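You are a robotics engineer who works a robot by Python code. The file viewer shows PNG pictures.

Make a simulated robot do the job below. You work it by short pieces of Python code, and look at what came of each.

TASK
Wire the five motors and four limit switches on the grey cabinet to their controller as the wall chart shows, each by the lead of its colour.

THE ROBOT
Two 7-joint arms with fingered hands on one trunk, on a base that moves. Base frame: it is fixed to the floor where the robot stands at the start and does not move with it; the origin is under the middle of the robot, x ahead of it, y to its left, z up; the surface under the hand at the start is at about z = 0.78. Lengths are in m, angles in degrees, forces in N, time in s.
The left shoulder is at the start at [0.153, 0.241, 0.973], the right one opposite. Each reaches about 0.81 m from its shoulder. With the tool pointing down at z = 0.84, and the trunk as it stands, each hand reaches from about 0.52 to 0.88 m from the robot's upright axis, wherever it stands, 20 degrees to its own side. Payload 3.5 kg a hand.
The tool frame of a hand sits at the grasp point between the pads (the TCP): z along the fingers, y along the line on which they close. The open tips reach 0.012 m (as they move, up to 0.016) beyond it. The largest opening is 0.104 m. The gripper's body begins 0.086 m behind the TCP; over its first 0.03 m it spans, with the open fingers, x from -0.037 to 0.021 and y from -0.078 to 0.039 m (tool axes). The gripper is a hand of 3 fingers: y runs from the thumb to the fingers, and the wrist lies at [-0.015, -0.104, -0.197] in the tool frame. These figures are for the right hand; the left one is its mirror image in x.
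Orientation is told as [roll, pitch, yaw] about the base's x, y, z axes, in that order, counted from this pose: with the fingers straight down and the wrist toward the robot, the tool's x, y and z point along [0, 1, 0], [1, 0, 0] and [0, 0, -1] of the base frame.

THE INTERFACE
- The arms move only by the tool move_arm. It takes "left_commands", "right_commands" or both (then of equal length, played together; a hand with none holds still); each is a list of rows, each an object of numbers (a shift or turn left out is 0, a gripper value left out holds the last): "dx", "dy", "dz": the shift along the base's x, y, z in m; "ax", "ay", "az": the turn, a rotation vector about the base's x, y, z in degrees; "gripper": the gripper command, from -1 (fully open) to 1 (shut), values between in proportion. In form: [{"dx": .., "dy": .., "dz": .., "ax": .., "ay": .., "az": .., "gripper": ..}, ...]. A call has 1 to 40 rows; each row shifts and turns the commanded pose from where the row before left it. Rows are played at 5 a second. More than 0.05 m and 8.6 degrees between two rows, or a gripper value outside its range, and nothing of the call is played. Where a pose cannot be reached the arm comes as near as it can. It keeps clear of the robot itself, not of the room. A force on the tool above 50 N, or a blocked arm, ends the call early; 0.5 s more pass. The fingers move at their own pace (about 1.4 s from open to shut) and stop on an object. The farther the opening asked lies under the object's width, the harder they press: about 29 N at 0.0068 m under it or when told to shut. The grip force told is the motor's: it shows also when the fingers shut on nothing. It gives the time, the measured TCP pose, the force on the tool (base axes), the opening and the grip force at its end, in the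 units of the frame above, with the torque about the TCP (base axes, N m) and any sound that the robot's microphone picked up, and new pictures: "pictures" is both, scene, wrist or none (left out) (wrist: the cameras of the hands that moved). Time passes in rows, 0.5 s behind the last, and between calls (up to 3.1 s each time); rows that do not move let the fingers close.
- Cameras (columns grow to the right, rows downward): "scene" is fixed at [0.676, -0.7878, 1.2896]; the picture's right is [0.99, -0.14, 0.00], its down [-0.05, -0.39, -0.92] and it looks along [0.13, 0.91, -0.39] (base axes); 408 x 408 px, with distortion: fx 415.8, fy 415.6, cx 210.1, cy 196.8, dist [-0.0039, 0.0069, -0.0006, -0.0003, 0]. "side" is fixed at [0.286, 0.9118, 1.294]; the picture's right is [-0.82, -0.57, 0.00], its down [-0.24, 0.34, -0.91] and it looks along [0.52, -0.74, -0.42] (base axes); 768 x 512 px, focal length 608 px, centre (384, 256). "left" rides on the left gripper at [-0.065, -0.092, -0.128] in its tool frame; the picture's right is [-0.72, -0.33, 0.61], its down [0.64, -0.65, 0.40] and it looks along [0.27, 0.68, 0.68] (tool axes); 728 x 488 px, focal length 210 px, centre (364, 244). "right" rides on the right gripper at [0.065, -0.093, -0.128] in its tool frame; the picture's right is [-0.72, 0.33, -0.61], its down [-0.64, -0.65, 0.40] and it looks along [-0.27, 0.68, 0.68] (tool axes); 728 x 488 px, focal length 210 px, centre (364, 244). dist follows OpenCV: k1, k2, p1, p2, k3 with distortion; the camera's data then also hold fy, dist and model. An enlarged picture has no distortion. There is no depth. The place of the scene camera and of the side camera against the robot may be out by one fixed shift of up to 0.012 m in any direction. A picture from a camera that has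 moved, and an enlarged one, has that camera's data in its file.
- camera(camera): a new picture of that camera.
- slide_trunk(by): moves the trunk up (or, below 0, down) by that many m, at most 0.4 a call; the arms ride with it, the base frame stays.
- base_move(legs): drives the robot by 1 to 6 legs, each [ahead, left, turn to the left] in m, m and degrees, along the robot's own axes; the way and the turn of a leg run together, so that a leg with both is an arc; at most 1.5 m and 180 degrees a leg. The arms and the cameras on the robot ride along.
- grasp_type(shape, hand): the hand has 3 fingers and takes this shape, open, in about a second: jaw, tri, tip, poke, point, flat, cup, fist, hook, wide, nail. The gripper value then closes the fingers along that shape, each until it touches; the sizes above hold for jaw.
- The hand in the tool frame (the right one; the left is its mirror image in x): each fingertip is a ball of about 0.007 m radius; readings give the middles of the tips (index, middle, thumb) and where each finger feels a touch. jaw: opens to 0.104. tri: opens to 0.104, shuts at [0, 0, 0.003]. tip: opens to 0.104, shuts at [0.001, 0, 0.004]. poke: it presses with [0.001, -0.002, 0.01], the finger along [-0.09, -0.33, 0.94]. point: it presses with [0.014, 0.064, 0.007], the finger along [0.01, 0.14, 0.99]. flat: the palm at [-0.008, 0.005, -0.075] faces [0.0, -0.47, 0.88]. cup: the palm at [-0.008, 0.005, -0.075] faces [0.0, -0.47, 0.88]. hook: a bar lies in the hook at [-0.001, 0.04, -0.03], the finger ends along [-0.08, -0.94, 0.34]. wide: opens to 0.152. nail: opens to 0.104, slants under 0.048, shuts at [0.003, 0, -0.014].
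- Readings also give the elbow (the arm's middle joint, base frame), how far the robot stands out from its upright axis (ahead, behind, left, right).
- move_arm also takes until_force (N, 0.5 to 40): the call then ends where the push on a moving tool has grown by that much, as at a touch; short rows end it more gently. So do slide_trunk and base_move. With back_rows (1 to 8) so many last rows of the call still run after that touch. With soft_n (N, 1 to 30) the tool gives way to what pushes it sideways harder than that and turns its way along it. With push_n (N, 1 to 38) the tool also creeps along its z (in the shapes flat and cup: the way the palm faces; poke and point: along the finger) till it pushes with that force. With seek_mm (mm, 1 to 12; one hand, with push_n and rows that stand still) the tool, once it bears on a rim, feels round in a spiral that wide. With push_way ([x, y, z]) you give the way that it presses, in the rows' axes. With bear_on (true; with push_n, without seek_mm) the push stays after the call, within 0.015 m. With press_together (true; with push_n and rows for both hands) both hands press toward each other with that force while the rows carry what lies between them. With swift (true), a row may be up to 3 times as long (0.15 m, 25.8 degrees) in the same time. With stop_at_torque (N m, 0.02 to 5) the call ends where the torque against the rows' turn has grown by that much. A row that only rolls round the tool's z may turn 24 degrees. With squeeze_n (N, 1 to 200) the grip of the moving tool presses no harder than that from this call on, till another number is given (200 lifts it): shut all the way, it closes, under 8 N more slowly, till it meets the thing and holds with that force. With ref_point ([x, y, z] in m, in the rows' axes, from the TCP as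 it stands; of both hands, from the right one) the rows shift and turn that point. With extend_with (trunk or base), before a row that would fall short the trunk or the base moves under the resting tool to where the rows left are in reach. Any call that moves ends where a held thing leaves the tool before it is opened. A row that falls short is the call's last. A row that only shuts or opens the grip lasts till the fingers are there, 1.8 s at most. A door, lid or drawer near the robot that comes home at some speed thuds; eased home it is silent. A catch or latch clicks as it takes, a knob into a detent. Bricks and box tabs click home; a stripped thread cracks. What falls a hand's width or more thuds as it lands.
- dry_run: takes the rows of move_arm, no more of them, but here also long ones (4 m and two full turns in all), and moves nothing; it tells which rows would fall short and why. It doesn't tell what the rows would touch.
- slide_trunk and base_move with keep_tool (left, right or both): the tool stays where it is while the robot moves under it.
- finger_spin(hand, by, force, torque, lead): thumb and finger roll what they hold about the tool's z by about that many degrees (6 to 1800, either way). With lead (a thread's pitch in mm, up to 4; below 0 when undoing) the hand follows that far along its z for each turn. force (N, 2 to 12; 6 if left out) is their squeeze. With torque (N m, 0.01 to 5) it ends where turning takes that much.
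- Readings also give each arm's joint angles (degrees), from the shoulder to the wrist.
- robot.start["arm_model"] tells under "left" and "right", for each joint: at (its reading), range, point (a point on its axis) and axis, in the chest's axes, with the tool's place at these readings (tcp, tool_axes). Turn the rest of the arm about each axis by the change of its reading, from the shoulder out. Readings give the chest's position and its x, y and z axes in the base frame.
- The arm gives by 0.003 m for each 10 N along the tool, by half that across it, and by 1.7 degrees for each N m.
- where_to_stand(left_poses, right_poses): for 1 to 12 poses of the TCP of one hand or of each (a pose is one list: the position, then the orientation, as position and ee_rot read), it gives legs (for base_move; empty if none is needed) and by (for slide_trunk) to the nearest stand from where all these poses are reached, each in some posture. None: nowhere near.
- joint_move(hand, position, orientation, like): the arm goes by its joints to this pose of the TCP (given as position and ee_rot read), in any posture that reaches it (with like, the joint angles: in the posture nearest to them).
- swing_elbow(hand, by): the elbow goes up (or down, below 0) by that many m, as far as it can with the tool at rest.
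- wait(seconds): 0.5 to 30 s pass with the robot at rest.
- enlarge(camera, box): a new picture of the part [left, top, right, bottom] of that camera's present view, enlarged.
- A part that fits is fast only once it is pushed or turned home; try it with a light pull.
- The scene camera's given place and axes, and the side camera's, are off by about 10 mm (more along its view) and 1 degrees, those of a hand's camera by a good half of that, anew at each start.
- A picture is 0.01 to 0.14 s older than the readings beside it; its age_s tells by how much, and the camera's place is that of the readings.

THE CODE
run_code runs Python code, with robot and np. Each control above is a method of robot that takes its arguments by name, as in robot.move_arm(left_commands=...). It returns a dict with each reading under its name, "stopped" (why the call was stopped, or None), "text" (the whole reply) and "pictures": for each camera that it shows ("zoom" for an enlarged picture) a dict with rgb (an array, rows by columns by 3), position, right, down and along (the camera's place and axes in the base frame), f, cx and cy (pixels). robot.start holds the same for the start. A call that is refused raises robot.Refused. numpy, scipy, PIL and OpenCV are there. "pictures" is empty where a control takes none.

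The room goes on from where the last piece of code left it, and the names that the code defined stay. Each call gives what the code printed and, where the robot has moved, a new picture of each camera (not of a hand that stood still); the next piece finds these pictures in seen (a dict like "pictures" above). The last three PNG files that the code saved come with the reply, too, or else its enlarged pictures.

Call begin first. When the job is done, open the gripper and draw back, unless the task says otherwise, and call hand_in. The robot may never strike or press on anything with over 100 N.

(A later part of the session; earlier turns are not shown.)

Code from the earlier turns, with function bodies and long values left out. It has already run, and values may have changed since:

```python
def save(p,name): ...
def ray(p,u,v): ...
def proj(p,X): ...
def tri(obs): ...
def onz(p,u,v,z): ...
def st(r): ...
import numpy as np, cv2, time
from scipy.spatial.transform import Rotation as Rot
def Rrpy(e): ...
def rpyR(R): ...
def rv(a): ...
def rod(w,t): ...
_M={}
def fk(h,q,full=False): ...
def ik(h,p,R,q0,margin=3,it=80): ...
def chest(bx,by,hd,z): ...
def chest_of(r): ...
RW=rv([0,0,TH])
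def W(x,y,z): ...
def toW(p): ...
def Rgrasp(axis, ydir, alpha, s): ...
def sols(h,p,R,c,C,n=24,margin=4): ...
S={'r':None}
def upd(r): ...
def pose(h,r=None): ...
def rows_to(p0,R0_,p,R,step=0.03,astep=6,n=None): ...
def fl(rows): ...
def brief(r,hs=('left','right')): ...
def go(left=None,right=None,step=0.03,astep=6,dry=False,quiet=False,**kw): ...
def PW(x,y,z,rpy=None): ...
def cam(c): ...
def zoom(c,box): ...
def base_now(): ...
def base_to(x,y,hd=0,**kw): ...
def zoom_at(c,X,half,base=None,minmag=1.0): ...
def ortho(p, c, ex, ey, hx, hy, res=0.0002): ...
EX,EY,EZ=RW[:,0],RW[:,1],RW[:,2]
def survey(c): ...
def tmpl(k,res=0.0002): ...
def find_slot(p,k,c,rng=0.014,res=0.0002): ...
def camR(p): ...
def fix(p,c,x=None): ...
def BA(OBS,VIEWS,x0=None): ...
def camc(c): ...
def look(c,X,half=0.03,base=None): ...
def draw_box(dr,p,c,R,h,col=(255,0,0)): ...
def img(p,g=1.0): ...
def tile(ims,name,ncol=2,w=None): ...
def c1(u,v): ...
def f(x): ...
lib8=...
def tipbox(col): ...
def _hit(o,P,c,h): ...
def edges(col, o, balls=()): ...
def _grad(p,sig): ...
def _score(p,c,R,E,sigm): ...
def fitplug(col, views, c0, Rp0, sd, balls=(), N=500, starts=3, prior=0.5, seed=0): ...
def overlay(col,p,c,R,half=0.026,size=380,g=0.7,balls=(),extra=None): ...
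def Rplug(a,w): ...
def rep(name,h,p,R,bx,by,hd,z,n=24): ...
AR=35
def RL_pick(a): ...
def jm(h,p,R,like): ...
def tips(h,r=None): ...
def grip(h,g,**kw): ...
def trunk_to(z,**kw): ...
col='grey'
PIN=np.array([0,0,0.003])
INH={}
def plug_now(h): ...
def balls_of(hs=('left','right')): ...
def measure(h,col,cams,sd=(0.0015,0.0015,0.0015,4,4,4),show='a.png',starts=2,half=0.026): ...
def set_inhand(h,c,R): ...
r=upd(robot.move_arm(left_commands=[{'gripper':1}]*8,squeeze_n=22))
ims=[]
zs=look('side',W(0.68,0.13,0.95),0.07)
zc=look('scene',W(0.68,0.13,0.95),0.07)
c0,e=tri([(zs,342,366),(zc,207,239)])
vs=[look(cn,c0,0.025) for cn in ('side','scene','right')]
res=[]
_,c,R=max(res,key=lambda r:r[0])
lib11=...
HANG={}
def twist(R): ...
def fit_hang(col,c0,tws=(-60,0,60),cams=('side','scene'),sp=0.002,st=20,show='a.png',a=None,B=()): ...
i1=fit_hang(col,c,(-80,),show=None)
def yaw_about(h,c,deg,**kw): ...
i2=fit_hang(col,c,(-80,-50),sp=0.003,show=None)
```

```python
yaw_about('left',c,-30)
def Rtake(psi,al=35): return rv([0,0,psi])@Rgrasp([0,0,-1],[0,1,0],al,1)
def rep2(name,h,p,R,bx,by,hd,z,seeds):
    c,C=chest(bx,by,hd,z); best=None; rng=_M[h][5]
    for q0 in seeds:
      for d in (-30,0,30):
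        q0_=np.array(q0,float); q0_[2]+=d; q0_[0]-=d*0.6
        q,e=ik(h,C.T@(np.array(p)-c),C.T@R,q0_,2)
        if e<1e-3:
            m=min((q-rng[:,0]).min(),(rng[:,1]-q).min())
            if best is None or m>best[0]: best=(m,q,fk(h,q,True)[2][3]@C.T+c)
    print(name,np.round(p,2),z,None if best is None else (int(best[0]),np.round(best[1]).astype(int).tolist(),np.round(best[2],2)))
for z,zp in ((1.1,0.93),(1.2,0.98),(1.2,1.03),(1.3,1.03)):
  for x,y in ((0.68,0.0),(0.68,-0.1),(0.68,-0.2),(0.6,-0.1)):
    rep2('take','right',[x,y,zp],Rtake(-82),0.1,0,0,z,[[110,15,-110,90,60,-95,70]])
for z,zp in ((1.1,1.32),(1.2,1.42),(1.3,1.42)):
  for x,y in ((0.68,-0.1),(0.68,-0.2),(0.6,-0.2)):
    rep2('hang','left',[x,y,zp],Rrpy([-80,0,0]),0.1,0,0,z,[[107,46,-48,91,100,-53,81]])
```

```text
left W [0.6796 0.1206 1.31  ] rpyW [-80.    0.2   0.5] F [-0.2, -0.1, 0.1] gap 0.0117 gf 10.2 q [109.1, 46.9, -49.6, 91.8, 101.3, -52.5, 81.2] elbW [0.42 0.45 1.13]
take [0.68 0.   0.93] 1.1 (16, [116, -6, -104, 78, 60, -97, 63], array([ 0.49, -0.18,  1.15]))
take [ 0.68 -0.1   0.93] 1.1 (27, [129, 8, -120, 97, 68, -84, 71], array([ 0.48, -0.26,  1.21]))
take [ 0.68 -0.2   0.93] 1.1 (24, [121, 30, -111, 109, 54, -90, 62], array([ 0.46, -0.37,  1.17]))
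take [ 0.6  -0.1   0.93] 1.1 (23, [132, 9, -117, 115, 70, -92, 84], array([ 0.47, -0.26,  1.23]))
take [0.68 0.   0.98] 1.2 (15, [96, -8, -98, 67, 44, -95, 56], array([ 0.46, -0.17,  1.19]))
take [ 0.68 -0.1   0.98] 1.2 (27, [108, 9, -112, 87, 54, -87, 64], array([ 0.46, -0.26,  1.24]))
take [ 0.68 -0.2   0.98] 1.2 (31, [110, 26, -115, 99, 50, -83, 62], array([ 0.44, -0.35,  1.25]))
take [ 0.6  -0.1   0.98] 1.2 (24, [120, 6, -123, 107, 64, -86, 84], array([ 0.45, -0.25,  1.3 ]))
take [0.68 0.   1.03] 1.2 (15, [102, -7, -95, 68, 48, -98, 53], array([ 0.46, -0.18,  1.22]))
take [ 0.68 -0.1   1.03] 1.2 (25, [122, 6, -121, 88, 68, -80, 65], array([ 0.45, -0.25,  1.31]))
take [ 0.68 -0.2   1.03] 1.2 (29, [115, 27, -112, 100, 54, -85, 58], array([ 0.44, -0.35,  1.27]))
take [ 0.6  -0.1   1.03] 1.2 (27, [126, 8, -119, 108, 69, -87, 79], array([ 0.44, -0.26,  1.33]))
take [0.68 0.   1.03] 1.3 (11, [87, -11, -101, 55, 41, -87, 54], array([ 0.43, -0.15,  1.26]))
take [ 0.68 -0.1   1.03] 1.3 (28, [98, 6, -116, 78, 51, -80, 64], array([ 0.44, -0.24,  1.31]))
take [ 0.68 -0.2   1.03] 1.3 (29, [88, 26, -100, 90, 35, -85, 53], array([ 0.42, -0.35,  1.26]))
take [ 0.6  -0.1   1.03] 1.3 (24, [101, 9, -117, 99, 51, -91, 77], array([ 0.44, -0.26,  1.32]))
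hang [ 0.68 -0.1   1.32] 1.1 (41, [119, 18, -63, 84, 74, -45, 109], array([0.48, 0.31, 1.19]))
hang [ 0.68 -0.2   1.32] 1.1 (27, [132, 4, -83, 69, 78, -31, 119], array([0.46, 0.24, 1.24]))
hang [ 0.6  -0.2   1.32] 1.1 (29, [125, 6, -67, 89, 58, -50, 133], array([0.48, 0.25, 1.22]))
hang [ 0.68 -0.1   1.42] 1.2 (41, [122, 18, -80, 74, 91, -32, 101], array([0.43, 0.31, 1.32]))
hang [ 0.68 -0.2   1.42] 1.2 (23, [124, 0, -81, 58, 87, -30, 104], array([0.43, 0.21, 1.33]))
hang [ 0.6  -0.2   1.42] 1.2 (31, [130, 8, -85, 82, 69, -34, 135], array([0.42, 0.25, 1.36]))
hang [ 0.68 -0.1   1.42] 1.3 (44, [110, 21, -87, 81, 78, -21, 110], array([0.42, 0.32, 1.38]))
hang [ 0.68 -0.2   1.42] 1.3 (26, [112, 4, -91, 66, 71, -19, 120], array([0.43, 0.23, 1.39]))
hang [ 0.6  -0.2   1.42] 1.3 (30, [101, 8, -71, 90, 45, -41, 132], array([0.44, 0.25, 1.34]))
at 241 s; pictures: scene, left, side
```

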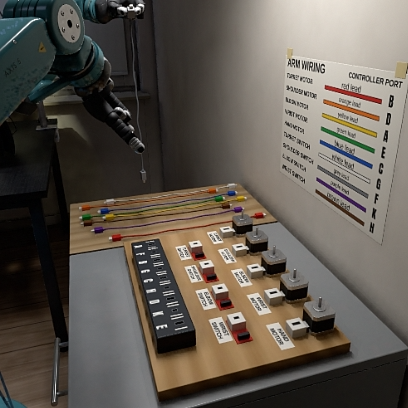

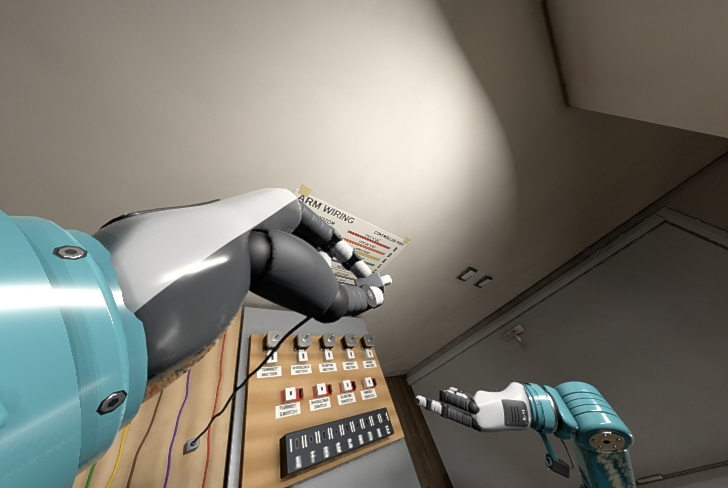

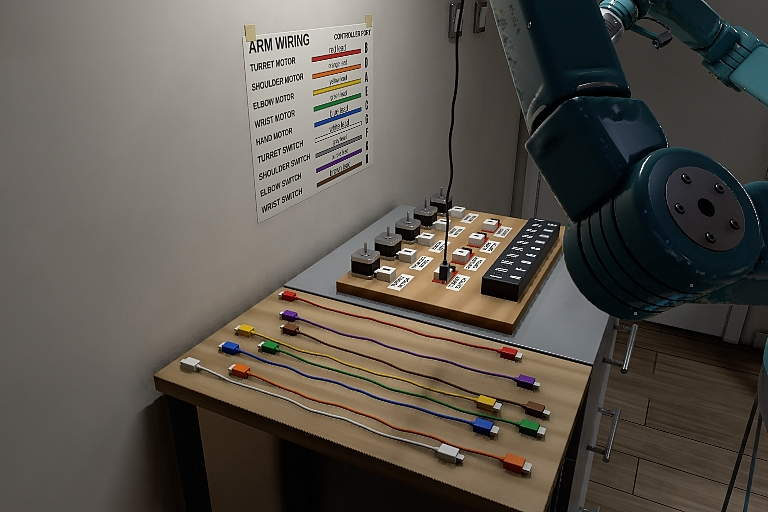

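```python
trunk_to(1.17)
def RR_take(R):
    a=R[:,0]; t=R[:,2]*np.sign(R[:,2]@(EX+0.3*EY)); return Rgrasp(a,t,AR,1)
Rt=RR_take(HANG['R']); print(rpyR(RW.T@Rt))
grip('right',0.3)
go(right=(W(0.58,-0.04,1.02),Rt),dry=True)
go(right=(W(0.58,-0.04,1.02),Rt))
```

```text
chest [0.1589, 0.0235, 1.1702] None
[-32.2249  -0.4647   7.9204]
right tips [[0.0009, 0.0242, 0.0037], [-0.0092, -0.0044, -0.0478], [0.0002, -0.026, 0.0033]] gap 0.0337 gf 0.1 F [-0.3, -0.5, 0.0] {'left_touch': [[-0.0023, 0.0065, 0.0042], None, [-0.0006, -0.0081, 0.0031]]}
every row is in reach
right fingertips at the last pose, as now bent (base frame): [[0.602, 0.052, 1.018], [0.57, 0.063, 1.067], [0.555, 0.038, 1.019]]
right W [ 0.5798 -0.0406  1.022 ] rpyW [-32.5  -0.5   7.7] F [0.1, -0.8, -0.8] gap 0.036 gf 0.0 q [107.9, 5.5, -92.8, 105.5, 57.7, -113.8, 73.7] elbW [ 0.48 -0.24  1.21]
at 249 s; pictures: scene, right, left, side
```

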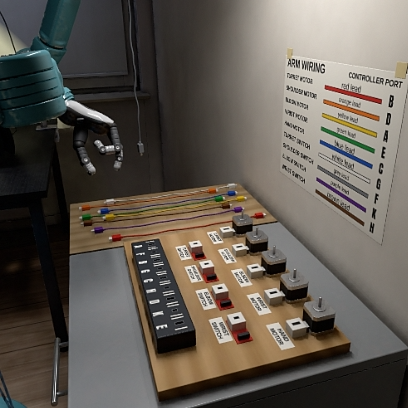

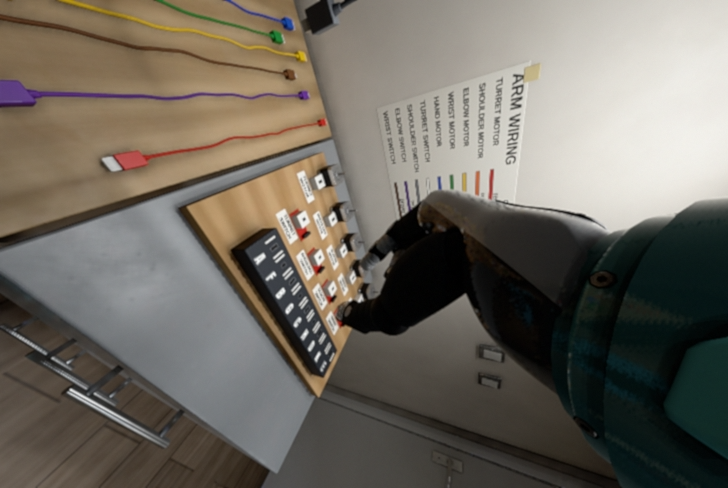

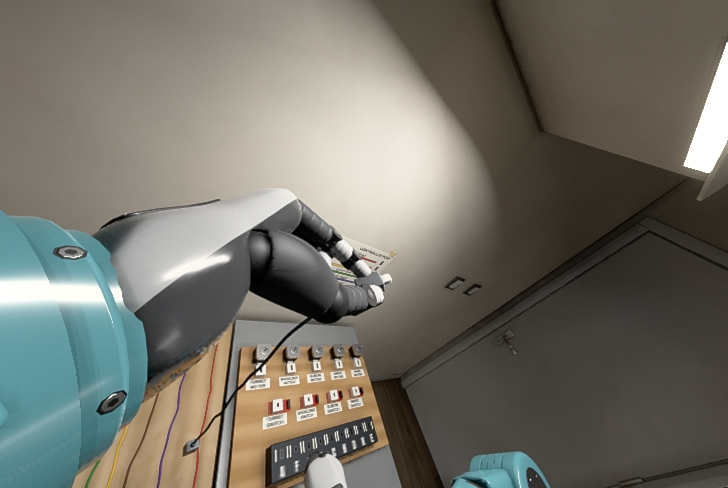

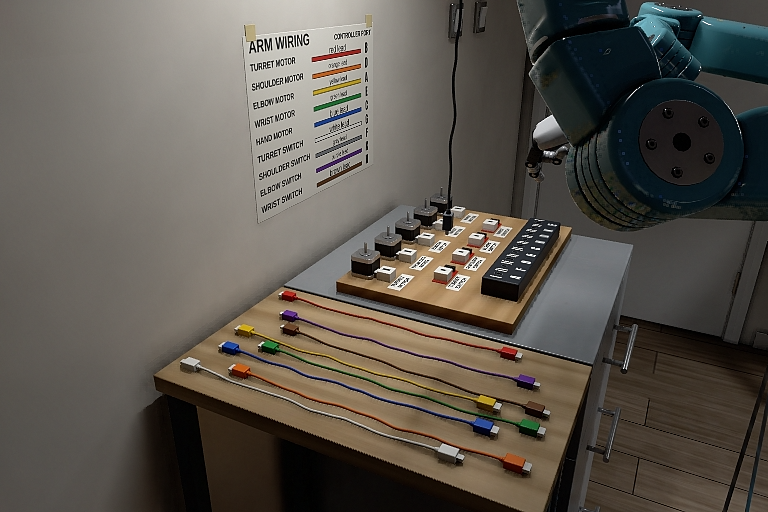

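```python
lib12=r'''
def glide(h,p,R=None,n=36,**kw):
    p0,R0_=pose(h); R=R0_ if R is None else R; d=p-p0; w=Rot.from_matrix(R@R0_.T).as_rotvec(degrees=True)
    s=np.diff((1-np.cos(np.linspace(0,np.pi,n+1)))/2)
    rows=fl([dict(dx=d[0]*k,dy=d[1]*k,dz=d[2]*k,ax=w[0]*k,ay=w[1]*k,az=w[2]*k) for k in s])
    r=upd(robot.move_arm(**{h+'_commands':rows},**kw)); brief(r,[h])
    pp,RR=pose(h); e=np.linalg.norm(pp-p); ea=np.degrees(Rot.from_matrix(RR@R.T).magnitude())
    if e>0.004 or ea>2: print('  OFF',h,np.round(toW(pp-p),4),round(ea,1))
    return r
'''
open('lib12.py','w').write(lib12); exec(lib12)
HOFF=W(0.6795-0.6798,0.1522-0.121,0.926-1.3107)
glide('left',W(0.69,-0.125,1.385)); upd(robot.wait(seconds=3))
fit_hang(col,pose('left')[0]+HOFF,(-82,),sp=0.004,st=10,cams=('side','scene','right'))
```

```text
left W [ 0.6888 -0.1245  1.3858] rpyW [-80.    0.3   0.4] F [1.1, -0.4, -0.6] gap 0.0123 gf 9.8 q [102.9, 3.7, -42.8, 73.9, 61.3, -56.0, 95.9] elbW [0.48 0.24 1.21]
hang [ 0.6889 -0.09    0.9994] twist -81.3 axis [ 0.007  0.047 -0.999] [(130, -81)]
at 262 s; pictures: scene, left, side, a.png
```

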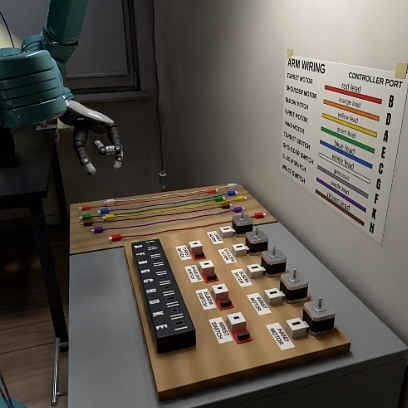

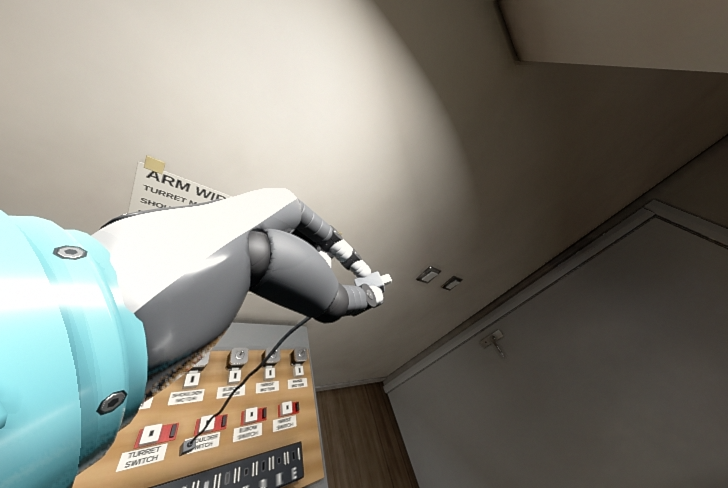

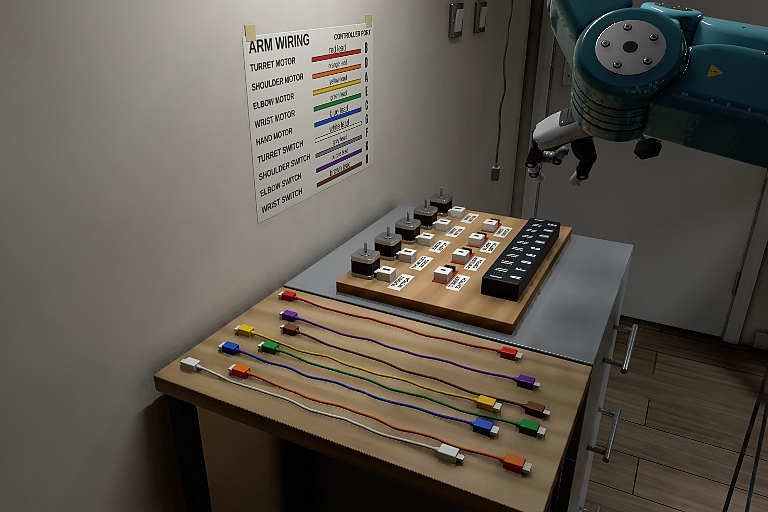

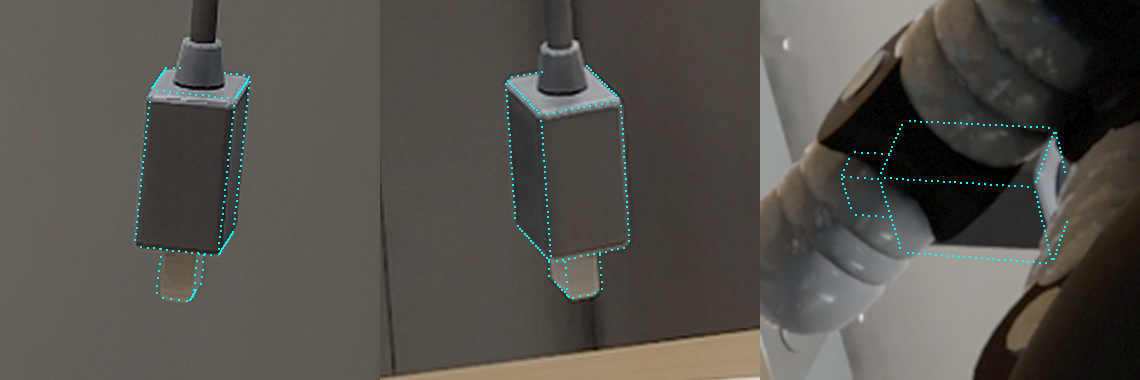

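```python
c,R=HANG['c'],HANG['R']; Rt=RR_take(R)
wdir=R[:,1]*np.sign(R[:,1]@EY)
tgt=c-R[:,0]*0.002-Rt@PIN
go(right=(tgt+wdir*0.04,Rt),step=0.015)
go(right=(tgt,Rt),step=0.006)
fit_hang(col,c,(twist(R),),sp=0.002,st=5,cams=('side','scene','right'),B=balls_of(['right']))
print((HANG['c']-tips('right')[[0,2]].mean(0))@pose('right')[1])
```

```text
right W [ 0.6814 -0.0478  1.0052] rpyW [-32.1  -0.6   8.3] F [0.0, -0.8, -0.9] gap 0.036 gf 0.1 q [110.0, 4.7, -101.2, 84.8, 55.9, -94.8, 61.1] elbW [ 0.48 -0.24  1.22]
right W [ 0.6898 -0.0886  1.0042] rpyW [-32.4  -1.2   8.8] F [-0.1, 0.4, 0.1] gap 0.036 gf 0.1 q [110.1, 12.0, -101.8, 90.4, 53.8, -93.1, 59.9] elbW [ 0.48 -0.27  1.22]
hang [ 0.6895 -0.0932  0.9989] twist -76.3 axis [-0.015  0.023 -1.   ] [(166, -76)]
[-0.0005 -0.0006  0.0039]
at 266 s; pictures: scene, right, side, a.png
```

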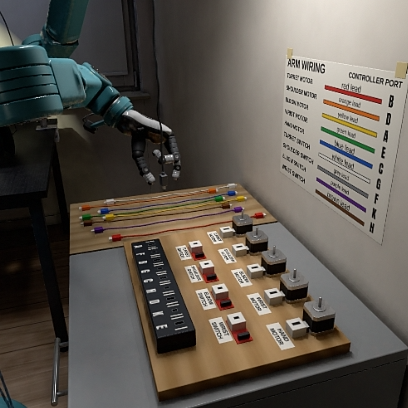

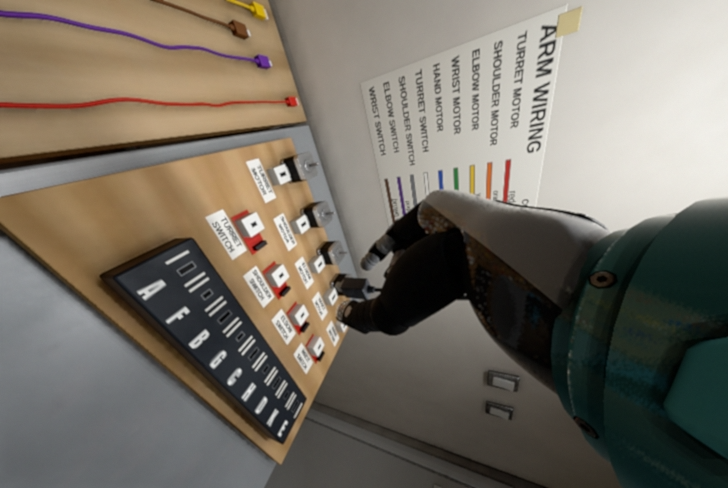

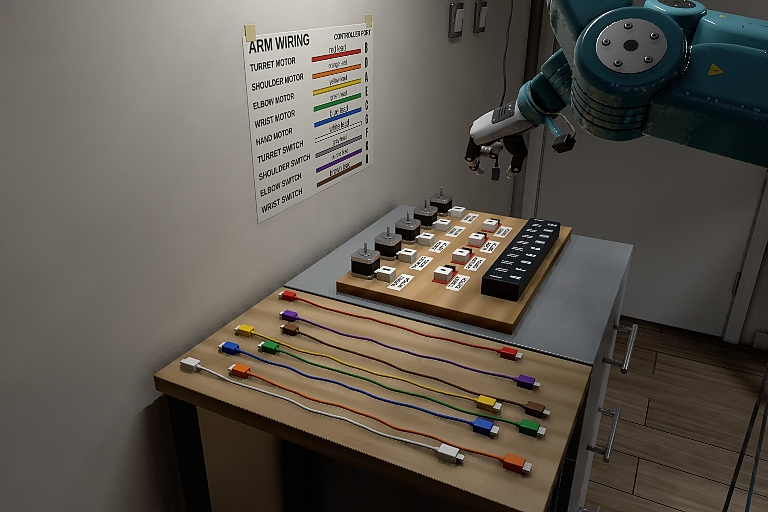

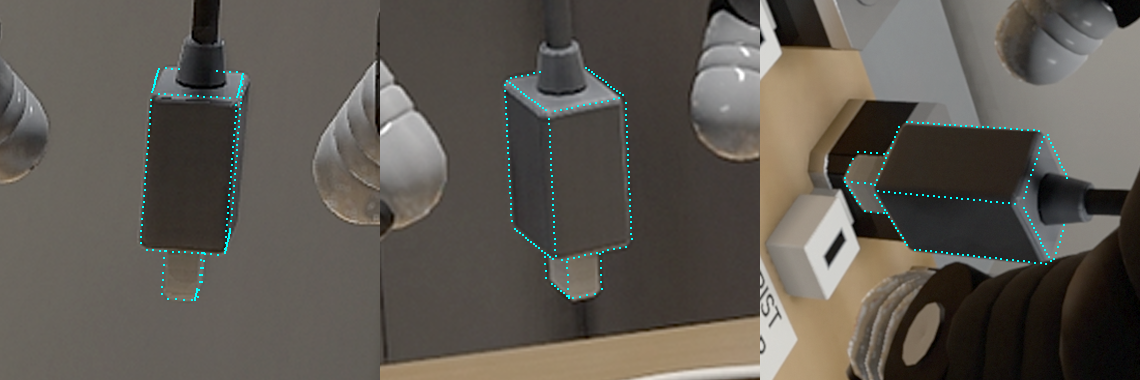

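```python
lib13=r'''
def fitplug(col,views,c0,Rp0,sd,balls=(),N=500,starts=3,prior=0.5,seed=0,shift=None):
    sd=np.array(sd,float)+1e-9; rs=np.random.RandomState(seed); best=[]
    shift=[0]*len(views) if shift is None else shift
    sv=[i for i,s in enumerate(shift) if s>0]; sd=np.r_[sd,np.repeat([shift[i] for i in sv],2)]; D=len(sd)
    bas={}
    for i in sv:
        d=c0-views[i]['position']; d/=np.linalg.norm(d); e1=np.cross(d,views[i]['down']); e1/=np.linalg.norm(e1); bas[i]=np.array([e1,np.cross(d,e1)])
    def mk(x): return c0+x[:,:3]@Rp0.T, Rp0@Rot.from_rotvec(np.radians(x[:,3:6])).as_matrix()
    def sh(x,i): return x[:,6+2*sv.index(i):8+2*sv.index(i)]@bas[i] if i in bas else np.zeros((len(x),3))
    def ev(x,sig,mu):
        c,R=mk(x); cm,Rm=mk(mu[None]); tot=0
        for i,p in enumerate(views):
            bl=[((b-cm[0])@Rm[0],r) for b,r in balls]
            tot=tot+_score(p,c+sh(x,i),R,edges(col,(p['position']-cm[0])@Rm[0],bl),sig)
        return tot-prior*((x[:,:6]/sd[:6])**2).sum(1)-1.0*((x[:,6:]/sd[6:])**2).sum(1)
    for st in range(starts):
        mu=np.zeros(D); C=np.diag(sd**2); k=1 if D==6 else 1.5
        for it,sig in enumerate([0.0007]*int(4*k)+[0.0004]*int(4*k)+[0.0002]*int(8*k)):
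            n=N*3 if it==0 else N
            x=rs.multivariate_normal(mu,C,n); s=ev(x,sig,mu); e=x[np.argsort(-s)[:N//12]]
            m2=e.mean(0); C=0.7*((e-mu).T@(e-mu)/len(e) if it>2 else np.cov(e.T))+0.3*C; mu=m2
        best.append((ev(mu[None],0.0002,mu)[0],mu))
    best.sort(key=lambda b:-b[0]); c,R=mk(best[0][1][None])
    for i,p in enumerate(views):
        for k in [k for k in p if isinstance(k,tuple)]: del p[k]
        p['shift']=sh(best[0][1][None],i)[0]
    return c[0],R[0],[(s,m[:6]) for s,m in best]
def ov(col,v,c,R,**kw): return overlay(col,v,c+v.get('shift',0),R,**kw)
def looks(cams,X,half):
    vs=[]
    for cn in cams:
        v=look(cn,X,half)
        if v is not None: v['cam']=cn; vs.append(v)
    return vs
def measure(h,col,cams,sd=(0.0015,0.0015,0.0015,4,4,4),show='a.png',starts=2,half=0.026):
    c0,Rp=plug_now(h); vs=looks(cams,c0+Rp[:,0]*0.004,0.028)
    B=balls_of([h]); c,R,b=fitplug(col,vs,c0,Rp,sd,B,starts=starts,shift=[0 if v['cam']==h else 0.0009 for v in vs])
    p,Rt=pose(h); INH[h]=((c-p)@Rt,Rt.T@R); a=INH[h][1][:,0]
    print('fit',[round(float(x[0]),1) for x in b],'d',np.round(b[0][1]*[1e3,1e3,1e3,1,1,1],1),'alt',np.round(b[-1][1]*[1e3,1e3,1e3,1,1,1],1),'inhand mm',np.round(INH[h][0]*1e3,1),'alpha',round(np.degrees(np.arctan2(a[0],a[2])),1),'ay',round(np.degrees(np.arcsin(a[1])),1),'shifts',{v['cam']:np.round(toW(v['shift'])*1e3,1).tolist() for v in vs if v['cam']!=h})
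    ims=[ov(col,v,c,R,half=half,balls=B) for v in vs]
    if show: tile(ims,show,4)
    S['views']=vs
    return ims
def fit_hang(col,c0,tws=(-82,),cams=('side','scene'),sp=0.002,st=10,show='a.png',a=None,B=()):
    vs=looks(cams,c0,0.025+sp*2); res=[]; ref='right' if 'right' in cams else None
    for tw in tws:
        c,R,b=fitplug(col,vs,c0,Rplug(-EZ if a is None else a,rv([0,0,tw])@EX),[sp,sp,sp,st,4,4],B,starts=1,prior=0.2,shift=[0 if v['cam']==ref else 0.0008 for v in vs]); res.append((b[0][0],c,R,[v['shift'] for v in vs]))
    _,c,R,shs=max(res,key=lambda r:r[0]); HANG['c'],HANG['R']=c,R
    for v,s in zip(vs,shs): v['shift']=s
    print('hang',toW(c),'twist',round(twist(R),1),'axis',np.round(toW(R[:,0]),3),[(round(float(r[0])),round(twist(r[2]))) for r in res],{v['cam']:np.round(toW(v['shift'])*1e3,1).tolist() for v in vs})
    ims=[ov(col,v,c,R,balls=B) for v in vs]
    if show: tile(ims,show,4)
    return ims
'''
open('lib13.py','w').write(lib13); exec(lib13)
upd(robot.wait(seconds=2))
fit_hang(col,HANG['c'],(-82,),sp=0.002,st=5,cams=('side','scene','right'),B=balls_of(['right']))
print((tips('right')[[0,2]].mean(0)-HANG['c'])@HANG['R'])
```

```text
hang [ 0.6904 -0.0934  0.9982] twist -76.3 axis [-0.012  0.008 -1.   ] [(170, -76)] {'side': [0.0, -0.1, 0.5], 'scene': [-0.3, 0.2, 0.3], 'right': [0.0, 0.0, 0.0]}
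[-0.0036 -0.0028  0.0001]
at 268 s; pictures: scene, side, a.png
```

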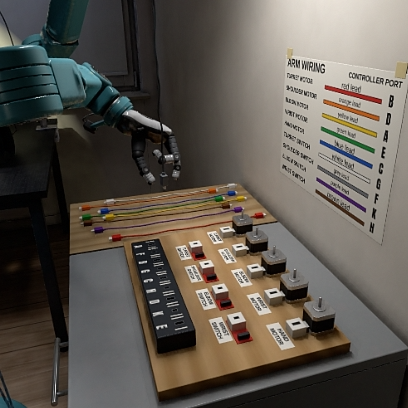

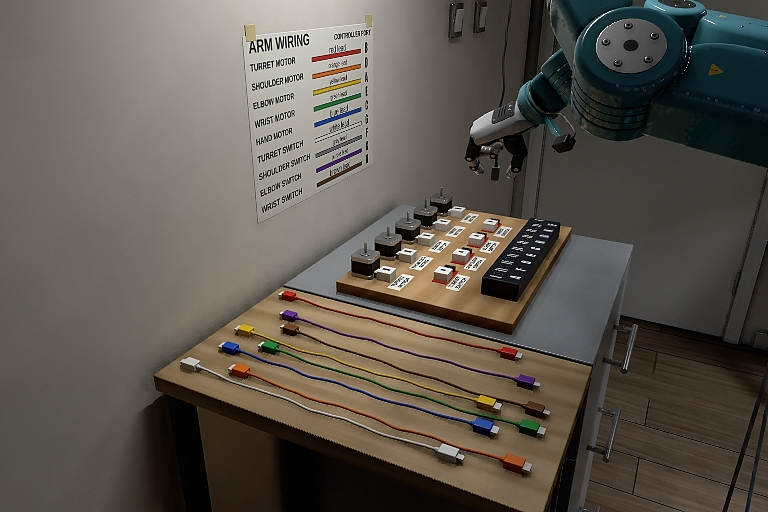

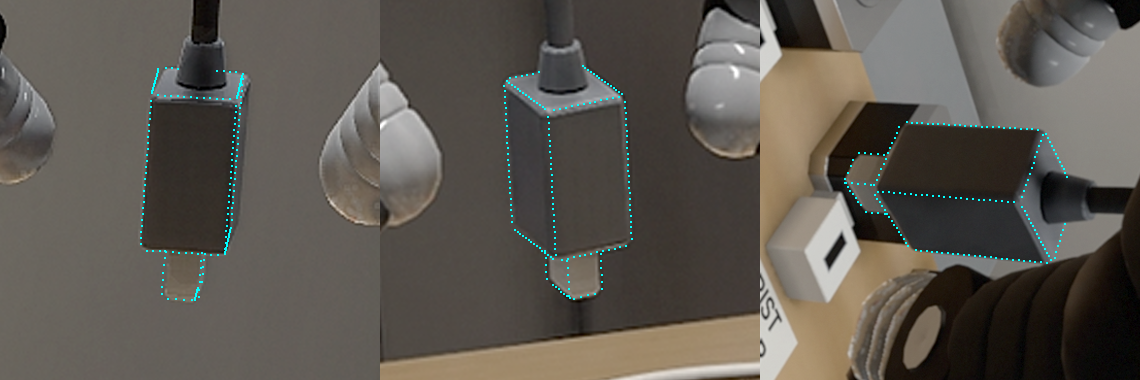

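```python
lib8=lib8.replace("(0.35 if vi and vj else 1.0)","(0.15 if vi and vj else 1.0)").replace("v=v/(v+0.2)","v=v/(v+0.12)")
open('lib8.py','w').write(lib8); exec(lib8); exec(lib13)
def centre_on(h,back=0.002):
    e=HANG['c']-HANG['R'][:,0]*back-tips(h)[[0,2]].mean(0); return e
e=centre_on('right'); go(right=(pose('right')[0]+e,None),step=0.002); upd(robot.wait(seconds=1.5))
fit_hang(col,HANG['c'],(-82,),sp=0.002,st=4,cams=('side','scene','right'),B=balls_of(['right']),show='a.png')
print((tips('right')[[0,2]].mean(0)-HANG['c'])@HANG['R'])
tile([img(look(cn,HANG['c']+EZ*0.06,0.08),0.6) for cn in ('side','scene')],'b.png')
```

```text
right W [ 0.6905 -0.0916  1.0016] rpyW [-32.3  -1.    8.8] F [-0.9, 0.2, 0.2] gap 0.036 gf 0.0 q [109.8, 12.4, -102.0, 90.6, 53.5, -92.9, 59.9] elbW [ 0.48 -0.28  1.22]
hang [ 0.6916 -0.094   0.9993] twist -76.8 axis [-0.014  0.019 -1.   ] [(191, -77)] {'side': [-0.7, 0.0, -0.7], 'scene': [-1.2, -0.0, -0.6], 'right': [0.0, 0.0, 0.0]}
[-0.0001 -0.001   0.0011]
at 271 s; pictures: scene, side, a.png, b.png
```

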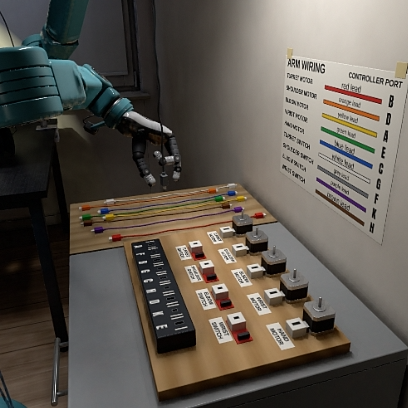

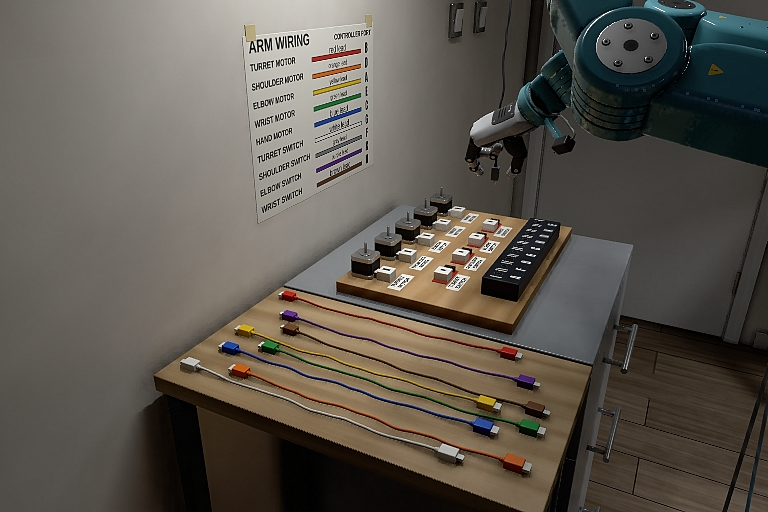

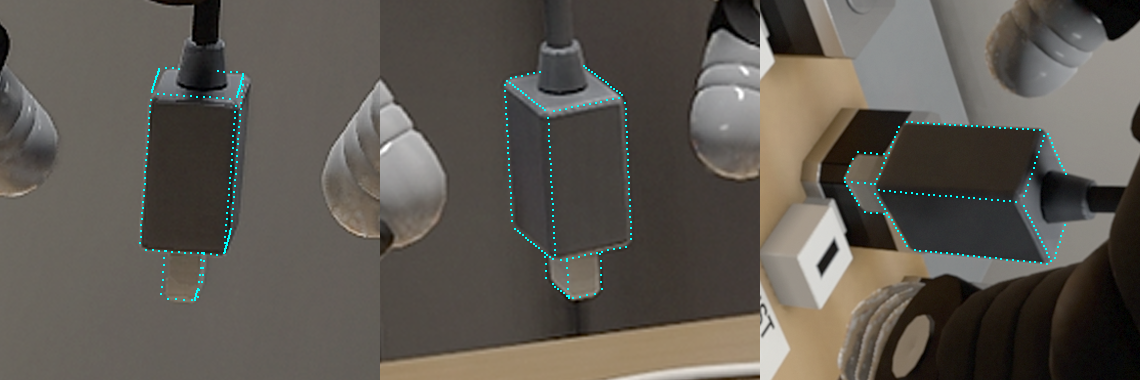

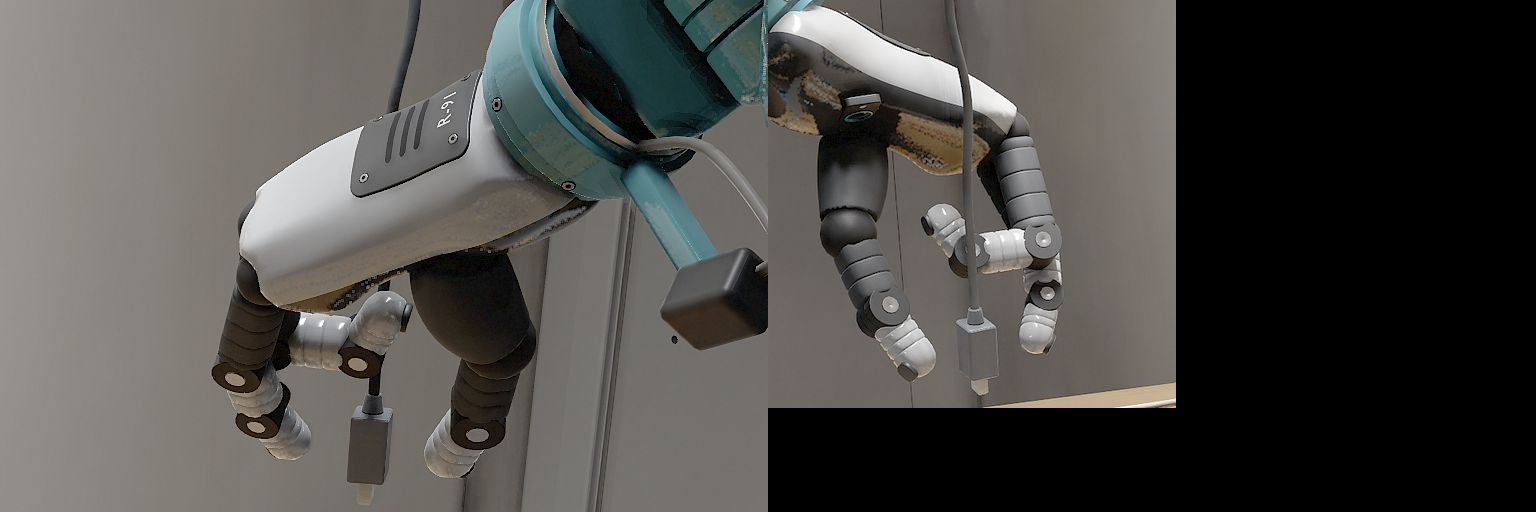

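```python
set_inhand('right',HANG['c'],HANG['R'])
grip('right',0.55); grip('right',1,squeeze_n=20)
r=upd(robot.move_arm(right_commands=[{}]*4)); print(r['right_grasp_force'],r['right_fingertips'],r['right_touch'])
measure('right',col,['right','side','scene'],sd=(0.0015,0.0015,0.0015,5,4,4))
```

```text
right tips [[0.0015, 0.0119, 0.0025], [-0.0085, -0.0041, -0.0479], [0.0012, -0.0135, 0.0019]] gap 0.0222 gf 0.0 F [0.5, 0.9, -1.9] {'left_touch': [[-0.0011, 0.0061, 0.003], None, [-0.0006, -0.0086, 0.0028]]}
right tips [[0.0012, 0.0082, 0.0042], [-0.0085, -0.0041, -0.0479], [0.0, -0.014, 0.003]] gap 0.0089 gf 18.2 F [1.4, -0.1, 0.3] {'left_touch': [[-0.0007, 0.0062, 0.0031], None, [-0.0009, -0.008, 0.0023]], 'right_touch': [[-0.0003, 0.0045, 0.0056], None, [-0.0007, -0.0078, 0.0032]]}
Traceback (most recent call last):
  File "code36", line 3, in <module>
    r=upd(robot.move_arm(right_commands=[{}]*4)); print(r['right_grasp_force'],r['right_fingertips'],r['right_touch'])
                                                                                                     ~^^^^^^^^^^^^^^^
KeyError: 'right_touch'
at 274 s; pictures: scene, right, side
```

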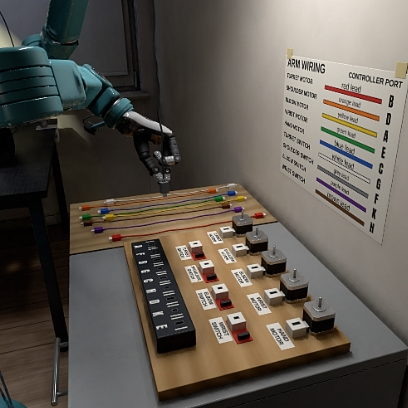

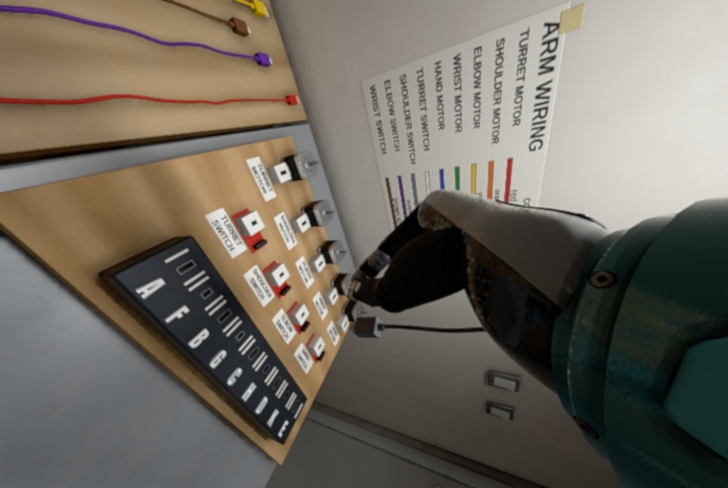

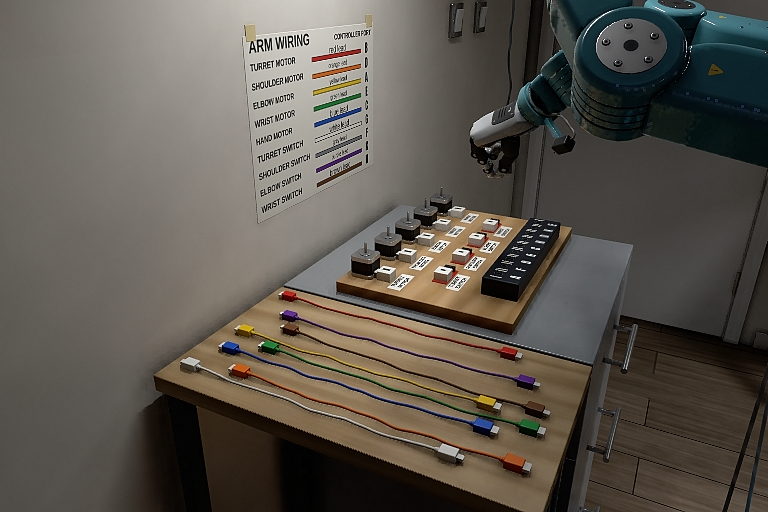

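```python
print(S['r']['right_fingertips'],S['r']['right_grasp_force'])
go(right=(pose('right')[0]+EY*0.04,None),step=0.005)
grip('right',0.3)
upd(robot.wait(seconds=6))
fit_hang(col,pose('left')[0]+HOFF,(-60,0,60),sp=0.003,st=20,cams=('side','scene','right'),B=balls_of(['right']))
```

```text
[[0.0012, 0.0055, 0.0042], [-0.0085, -0.0041, -0.0479], [-0.0005, -0.0082, 0.0028]] 3.4
right W [ 0.6906 -0.0525  1.0028] rpyW [-32.5  -1.    8.8] F [0.1, -0.9, 0.4] gap 0.0 gf 19.4 q [108.7, 5.3, -100.7, 83.9, 53.7, -94.1, 59.6] elbW [ 0.48 -0.24  1.21]
right tips [[-0.0001, 0.0254, 0.005], [-0.0091, -0.0046, -0.047], [-0.0001, -0.026, 0.0028]] gap 0.0335 gf 0.0 F [0.8, -0.1, -0.3] {'left_touch': [[-0.0004, 0.0067, 0.0027], None, [-0.0005, -0.0078, 0.0031]]}
hang [ 0.6952 -0.1002  0.9991] twist 0.4 axis [ 0.023  0.009 -1.   ] [(140, 1), (143, 0), (93, 30)] {'side': [0.9, 0.4, -0.4], 'scene': [0.2, 0.1, 0.5], 'right': [0.0, 0.0, 0.0]}
at 288 s; pictures: scene, right, side, a.png
```

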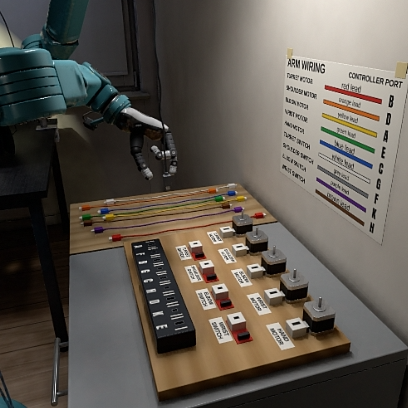

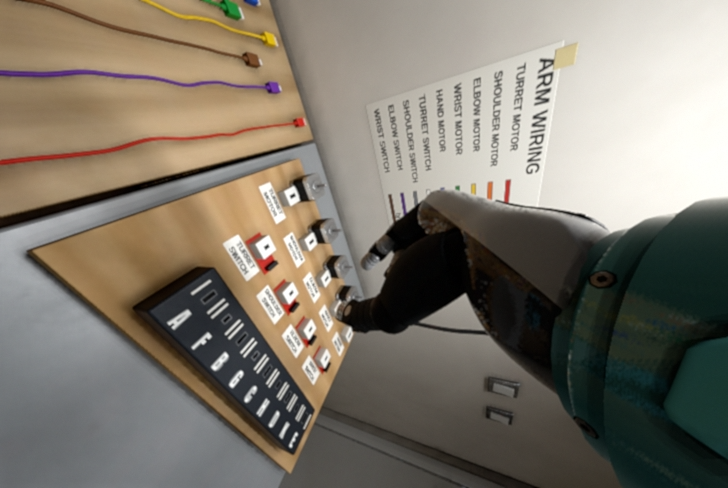

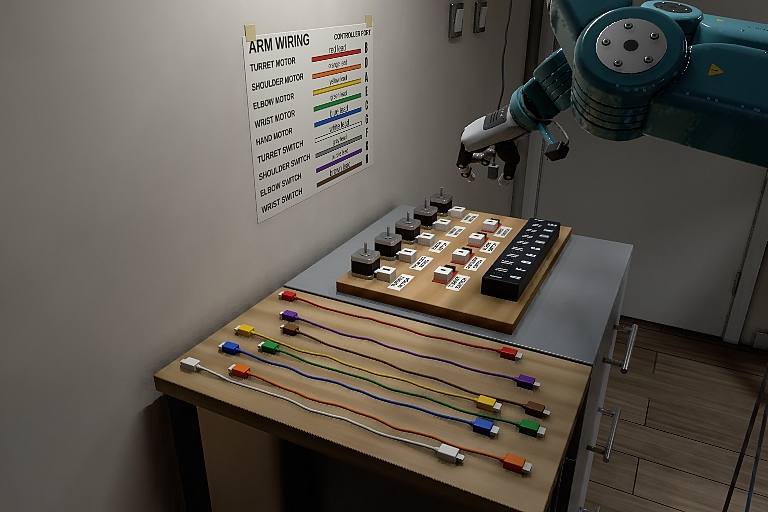

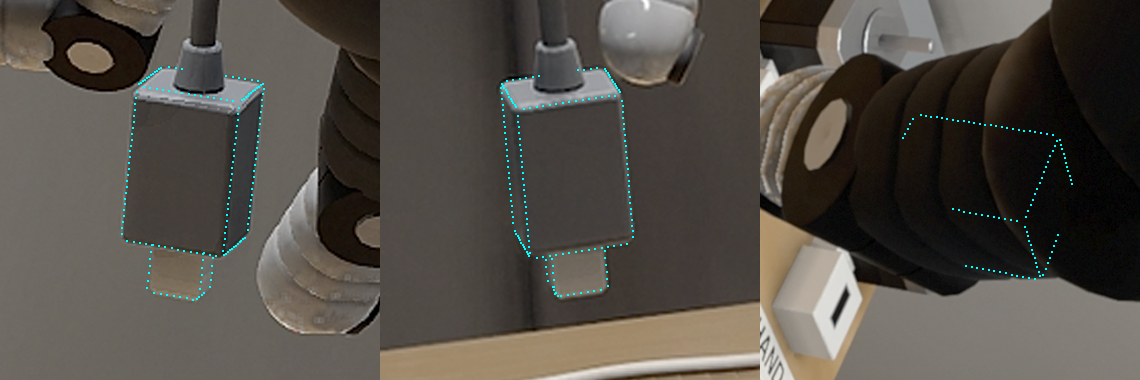

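```python
c,R=HANG['c'],HANG['R']
def RR_take(R):
    a=R[:,0]; t=R[:,2]*np.sign(R[:,2]@(EX+EY)); return Rgrasp(a,t,AR,1)
Rt=RR_take(R); print(rpyR(RW.T@Rt))
go(right=(W(0.61,-0.05,1.003),None),step=0.015)
go(right=(W(0.62,-0.10,1.003),Rt),step=0.015)
tgt=c-R[:,0]*0.002-Rt@PIN
go(right=(tgt,Rt),step=0.008); upd(robot.wait(seconds=1.5))
fit_hang(col,c,(twist(R),),sp=0.002,st=4,cams=('side','scene','right'),B=balls_of(['right']),show='a.png')
print((tips('right')[[0,2]].mean(0)-HANG['c'])@HANG['R'])
```

```text
[-36.3238  -0.5017  90.3854]
right W [ 0.6099 -0.0503  1.0038] rpyW [-32.3  -1.1   8.8] F [0.1, 0.1, -0.7] gap 0.0335 gf 0.1 q [110.2, 7.4, -98.9, 102.8, 57.0, -105.0, 72.3] elbW [ 0.48 -0.25  1.22]
right W [ 0.619  -0.0991  1.001 ] rpyW [-36.5  -0.6  90.4] F [0.4, -0.1, -0.1] gap 0.0335 gf 0.1 q [121.3, 48.3, -115.2, 121.6, 70.4, -29.2, -14.7] elbW [ 0.39 -0.45  1.23]
right W [ 0.6952 -0.0997  1.004 ] rpyW [-36.3  -0.4  90.2] F [-0.1, 0.0, -0.5] gap 0.0335 gf 0.1 q [116.9, 41.0, -113.6, 102.0, 92.3, -26.1, -39.3] elbW [ 0.42 -0.42  1.23]
hang [ 0.6957 -0.094   1.    ] twist 0.9 axis [ 0.01  -0.017 -1.   ] [(113, 1)] {'side': [-1.2, -0.1, -0.8], 'scene': [-1.0, -0.2, -1.1], 'right': [0.0, 0.0, 0.0]}
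[-0.0009  0.0018  0.006 ]
at 300 s; pictures: scene, right, side, a.png
```

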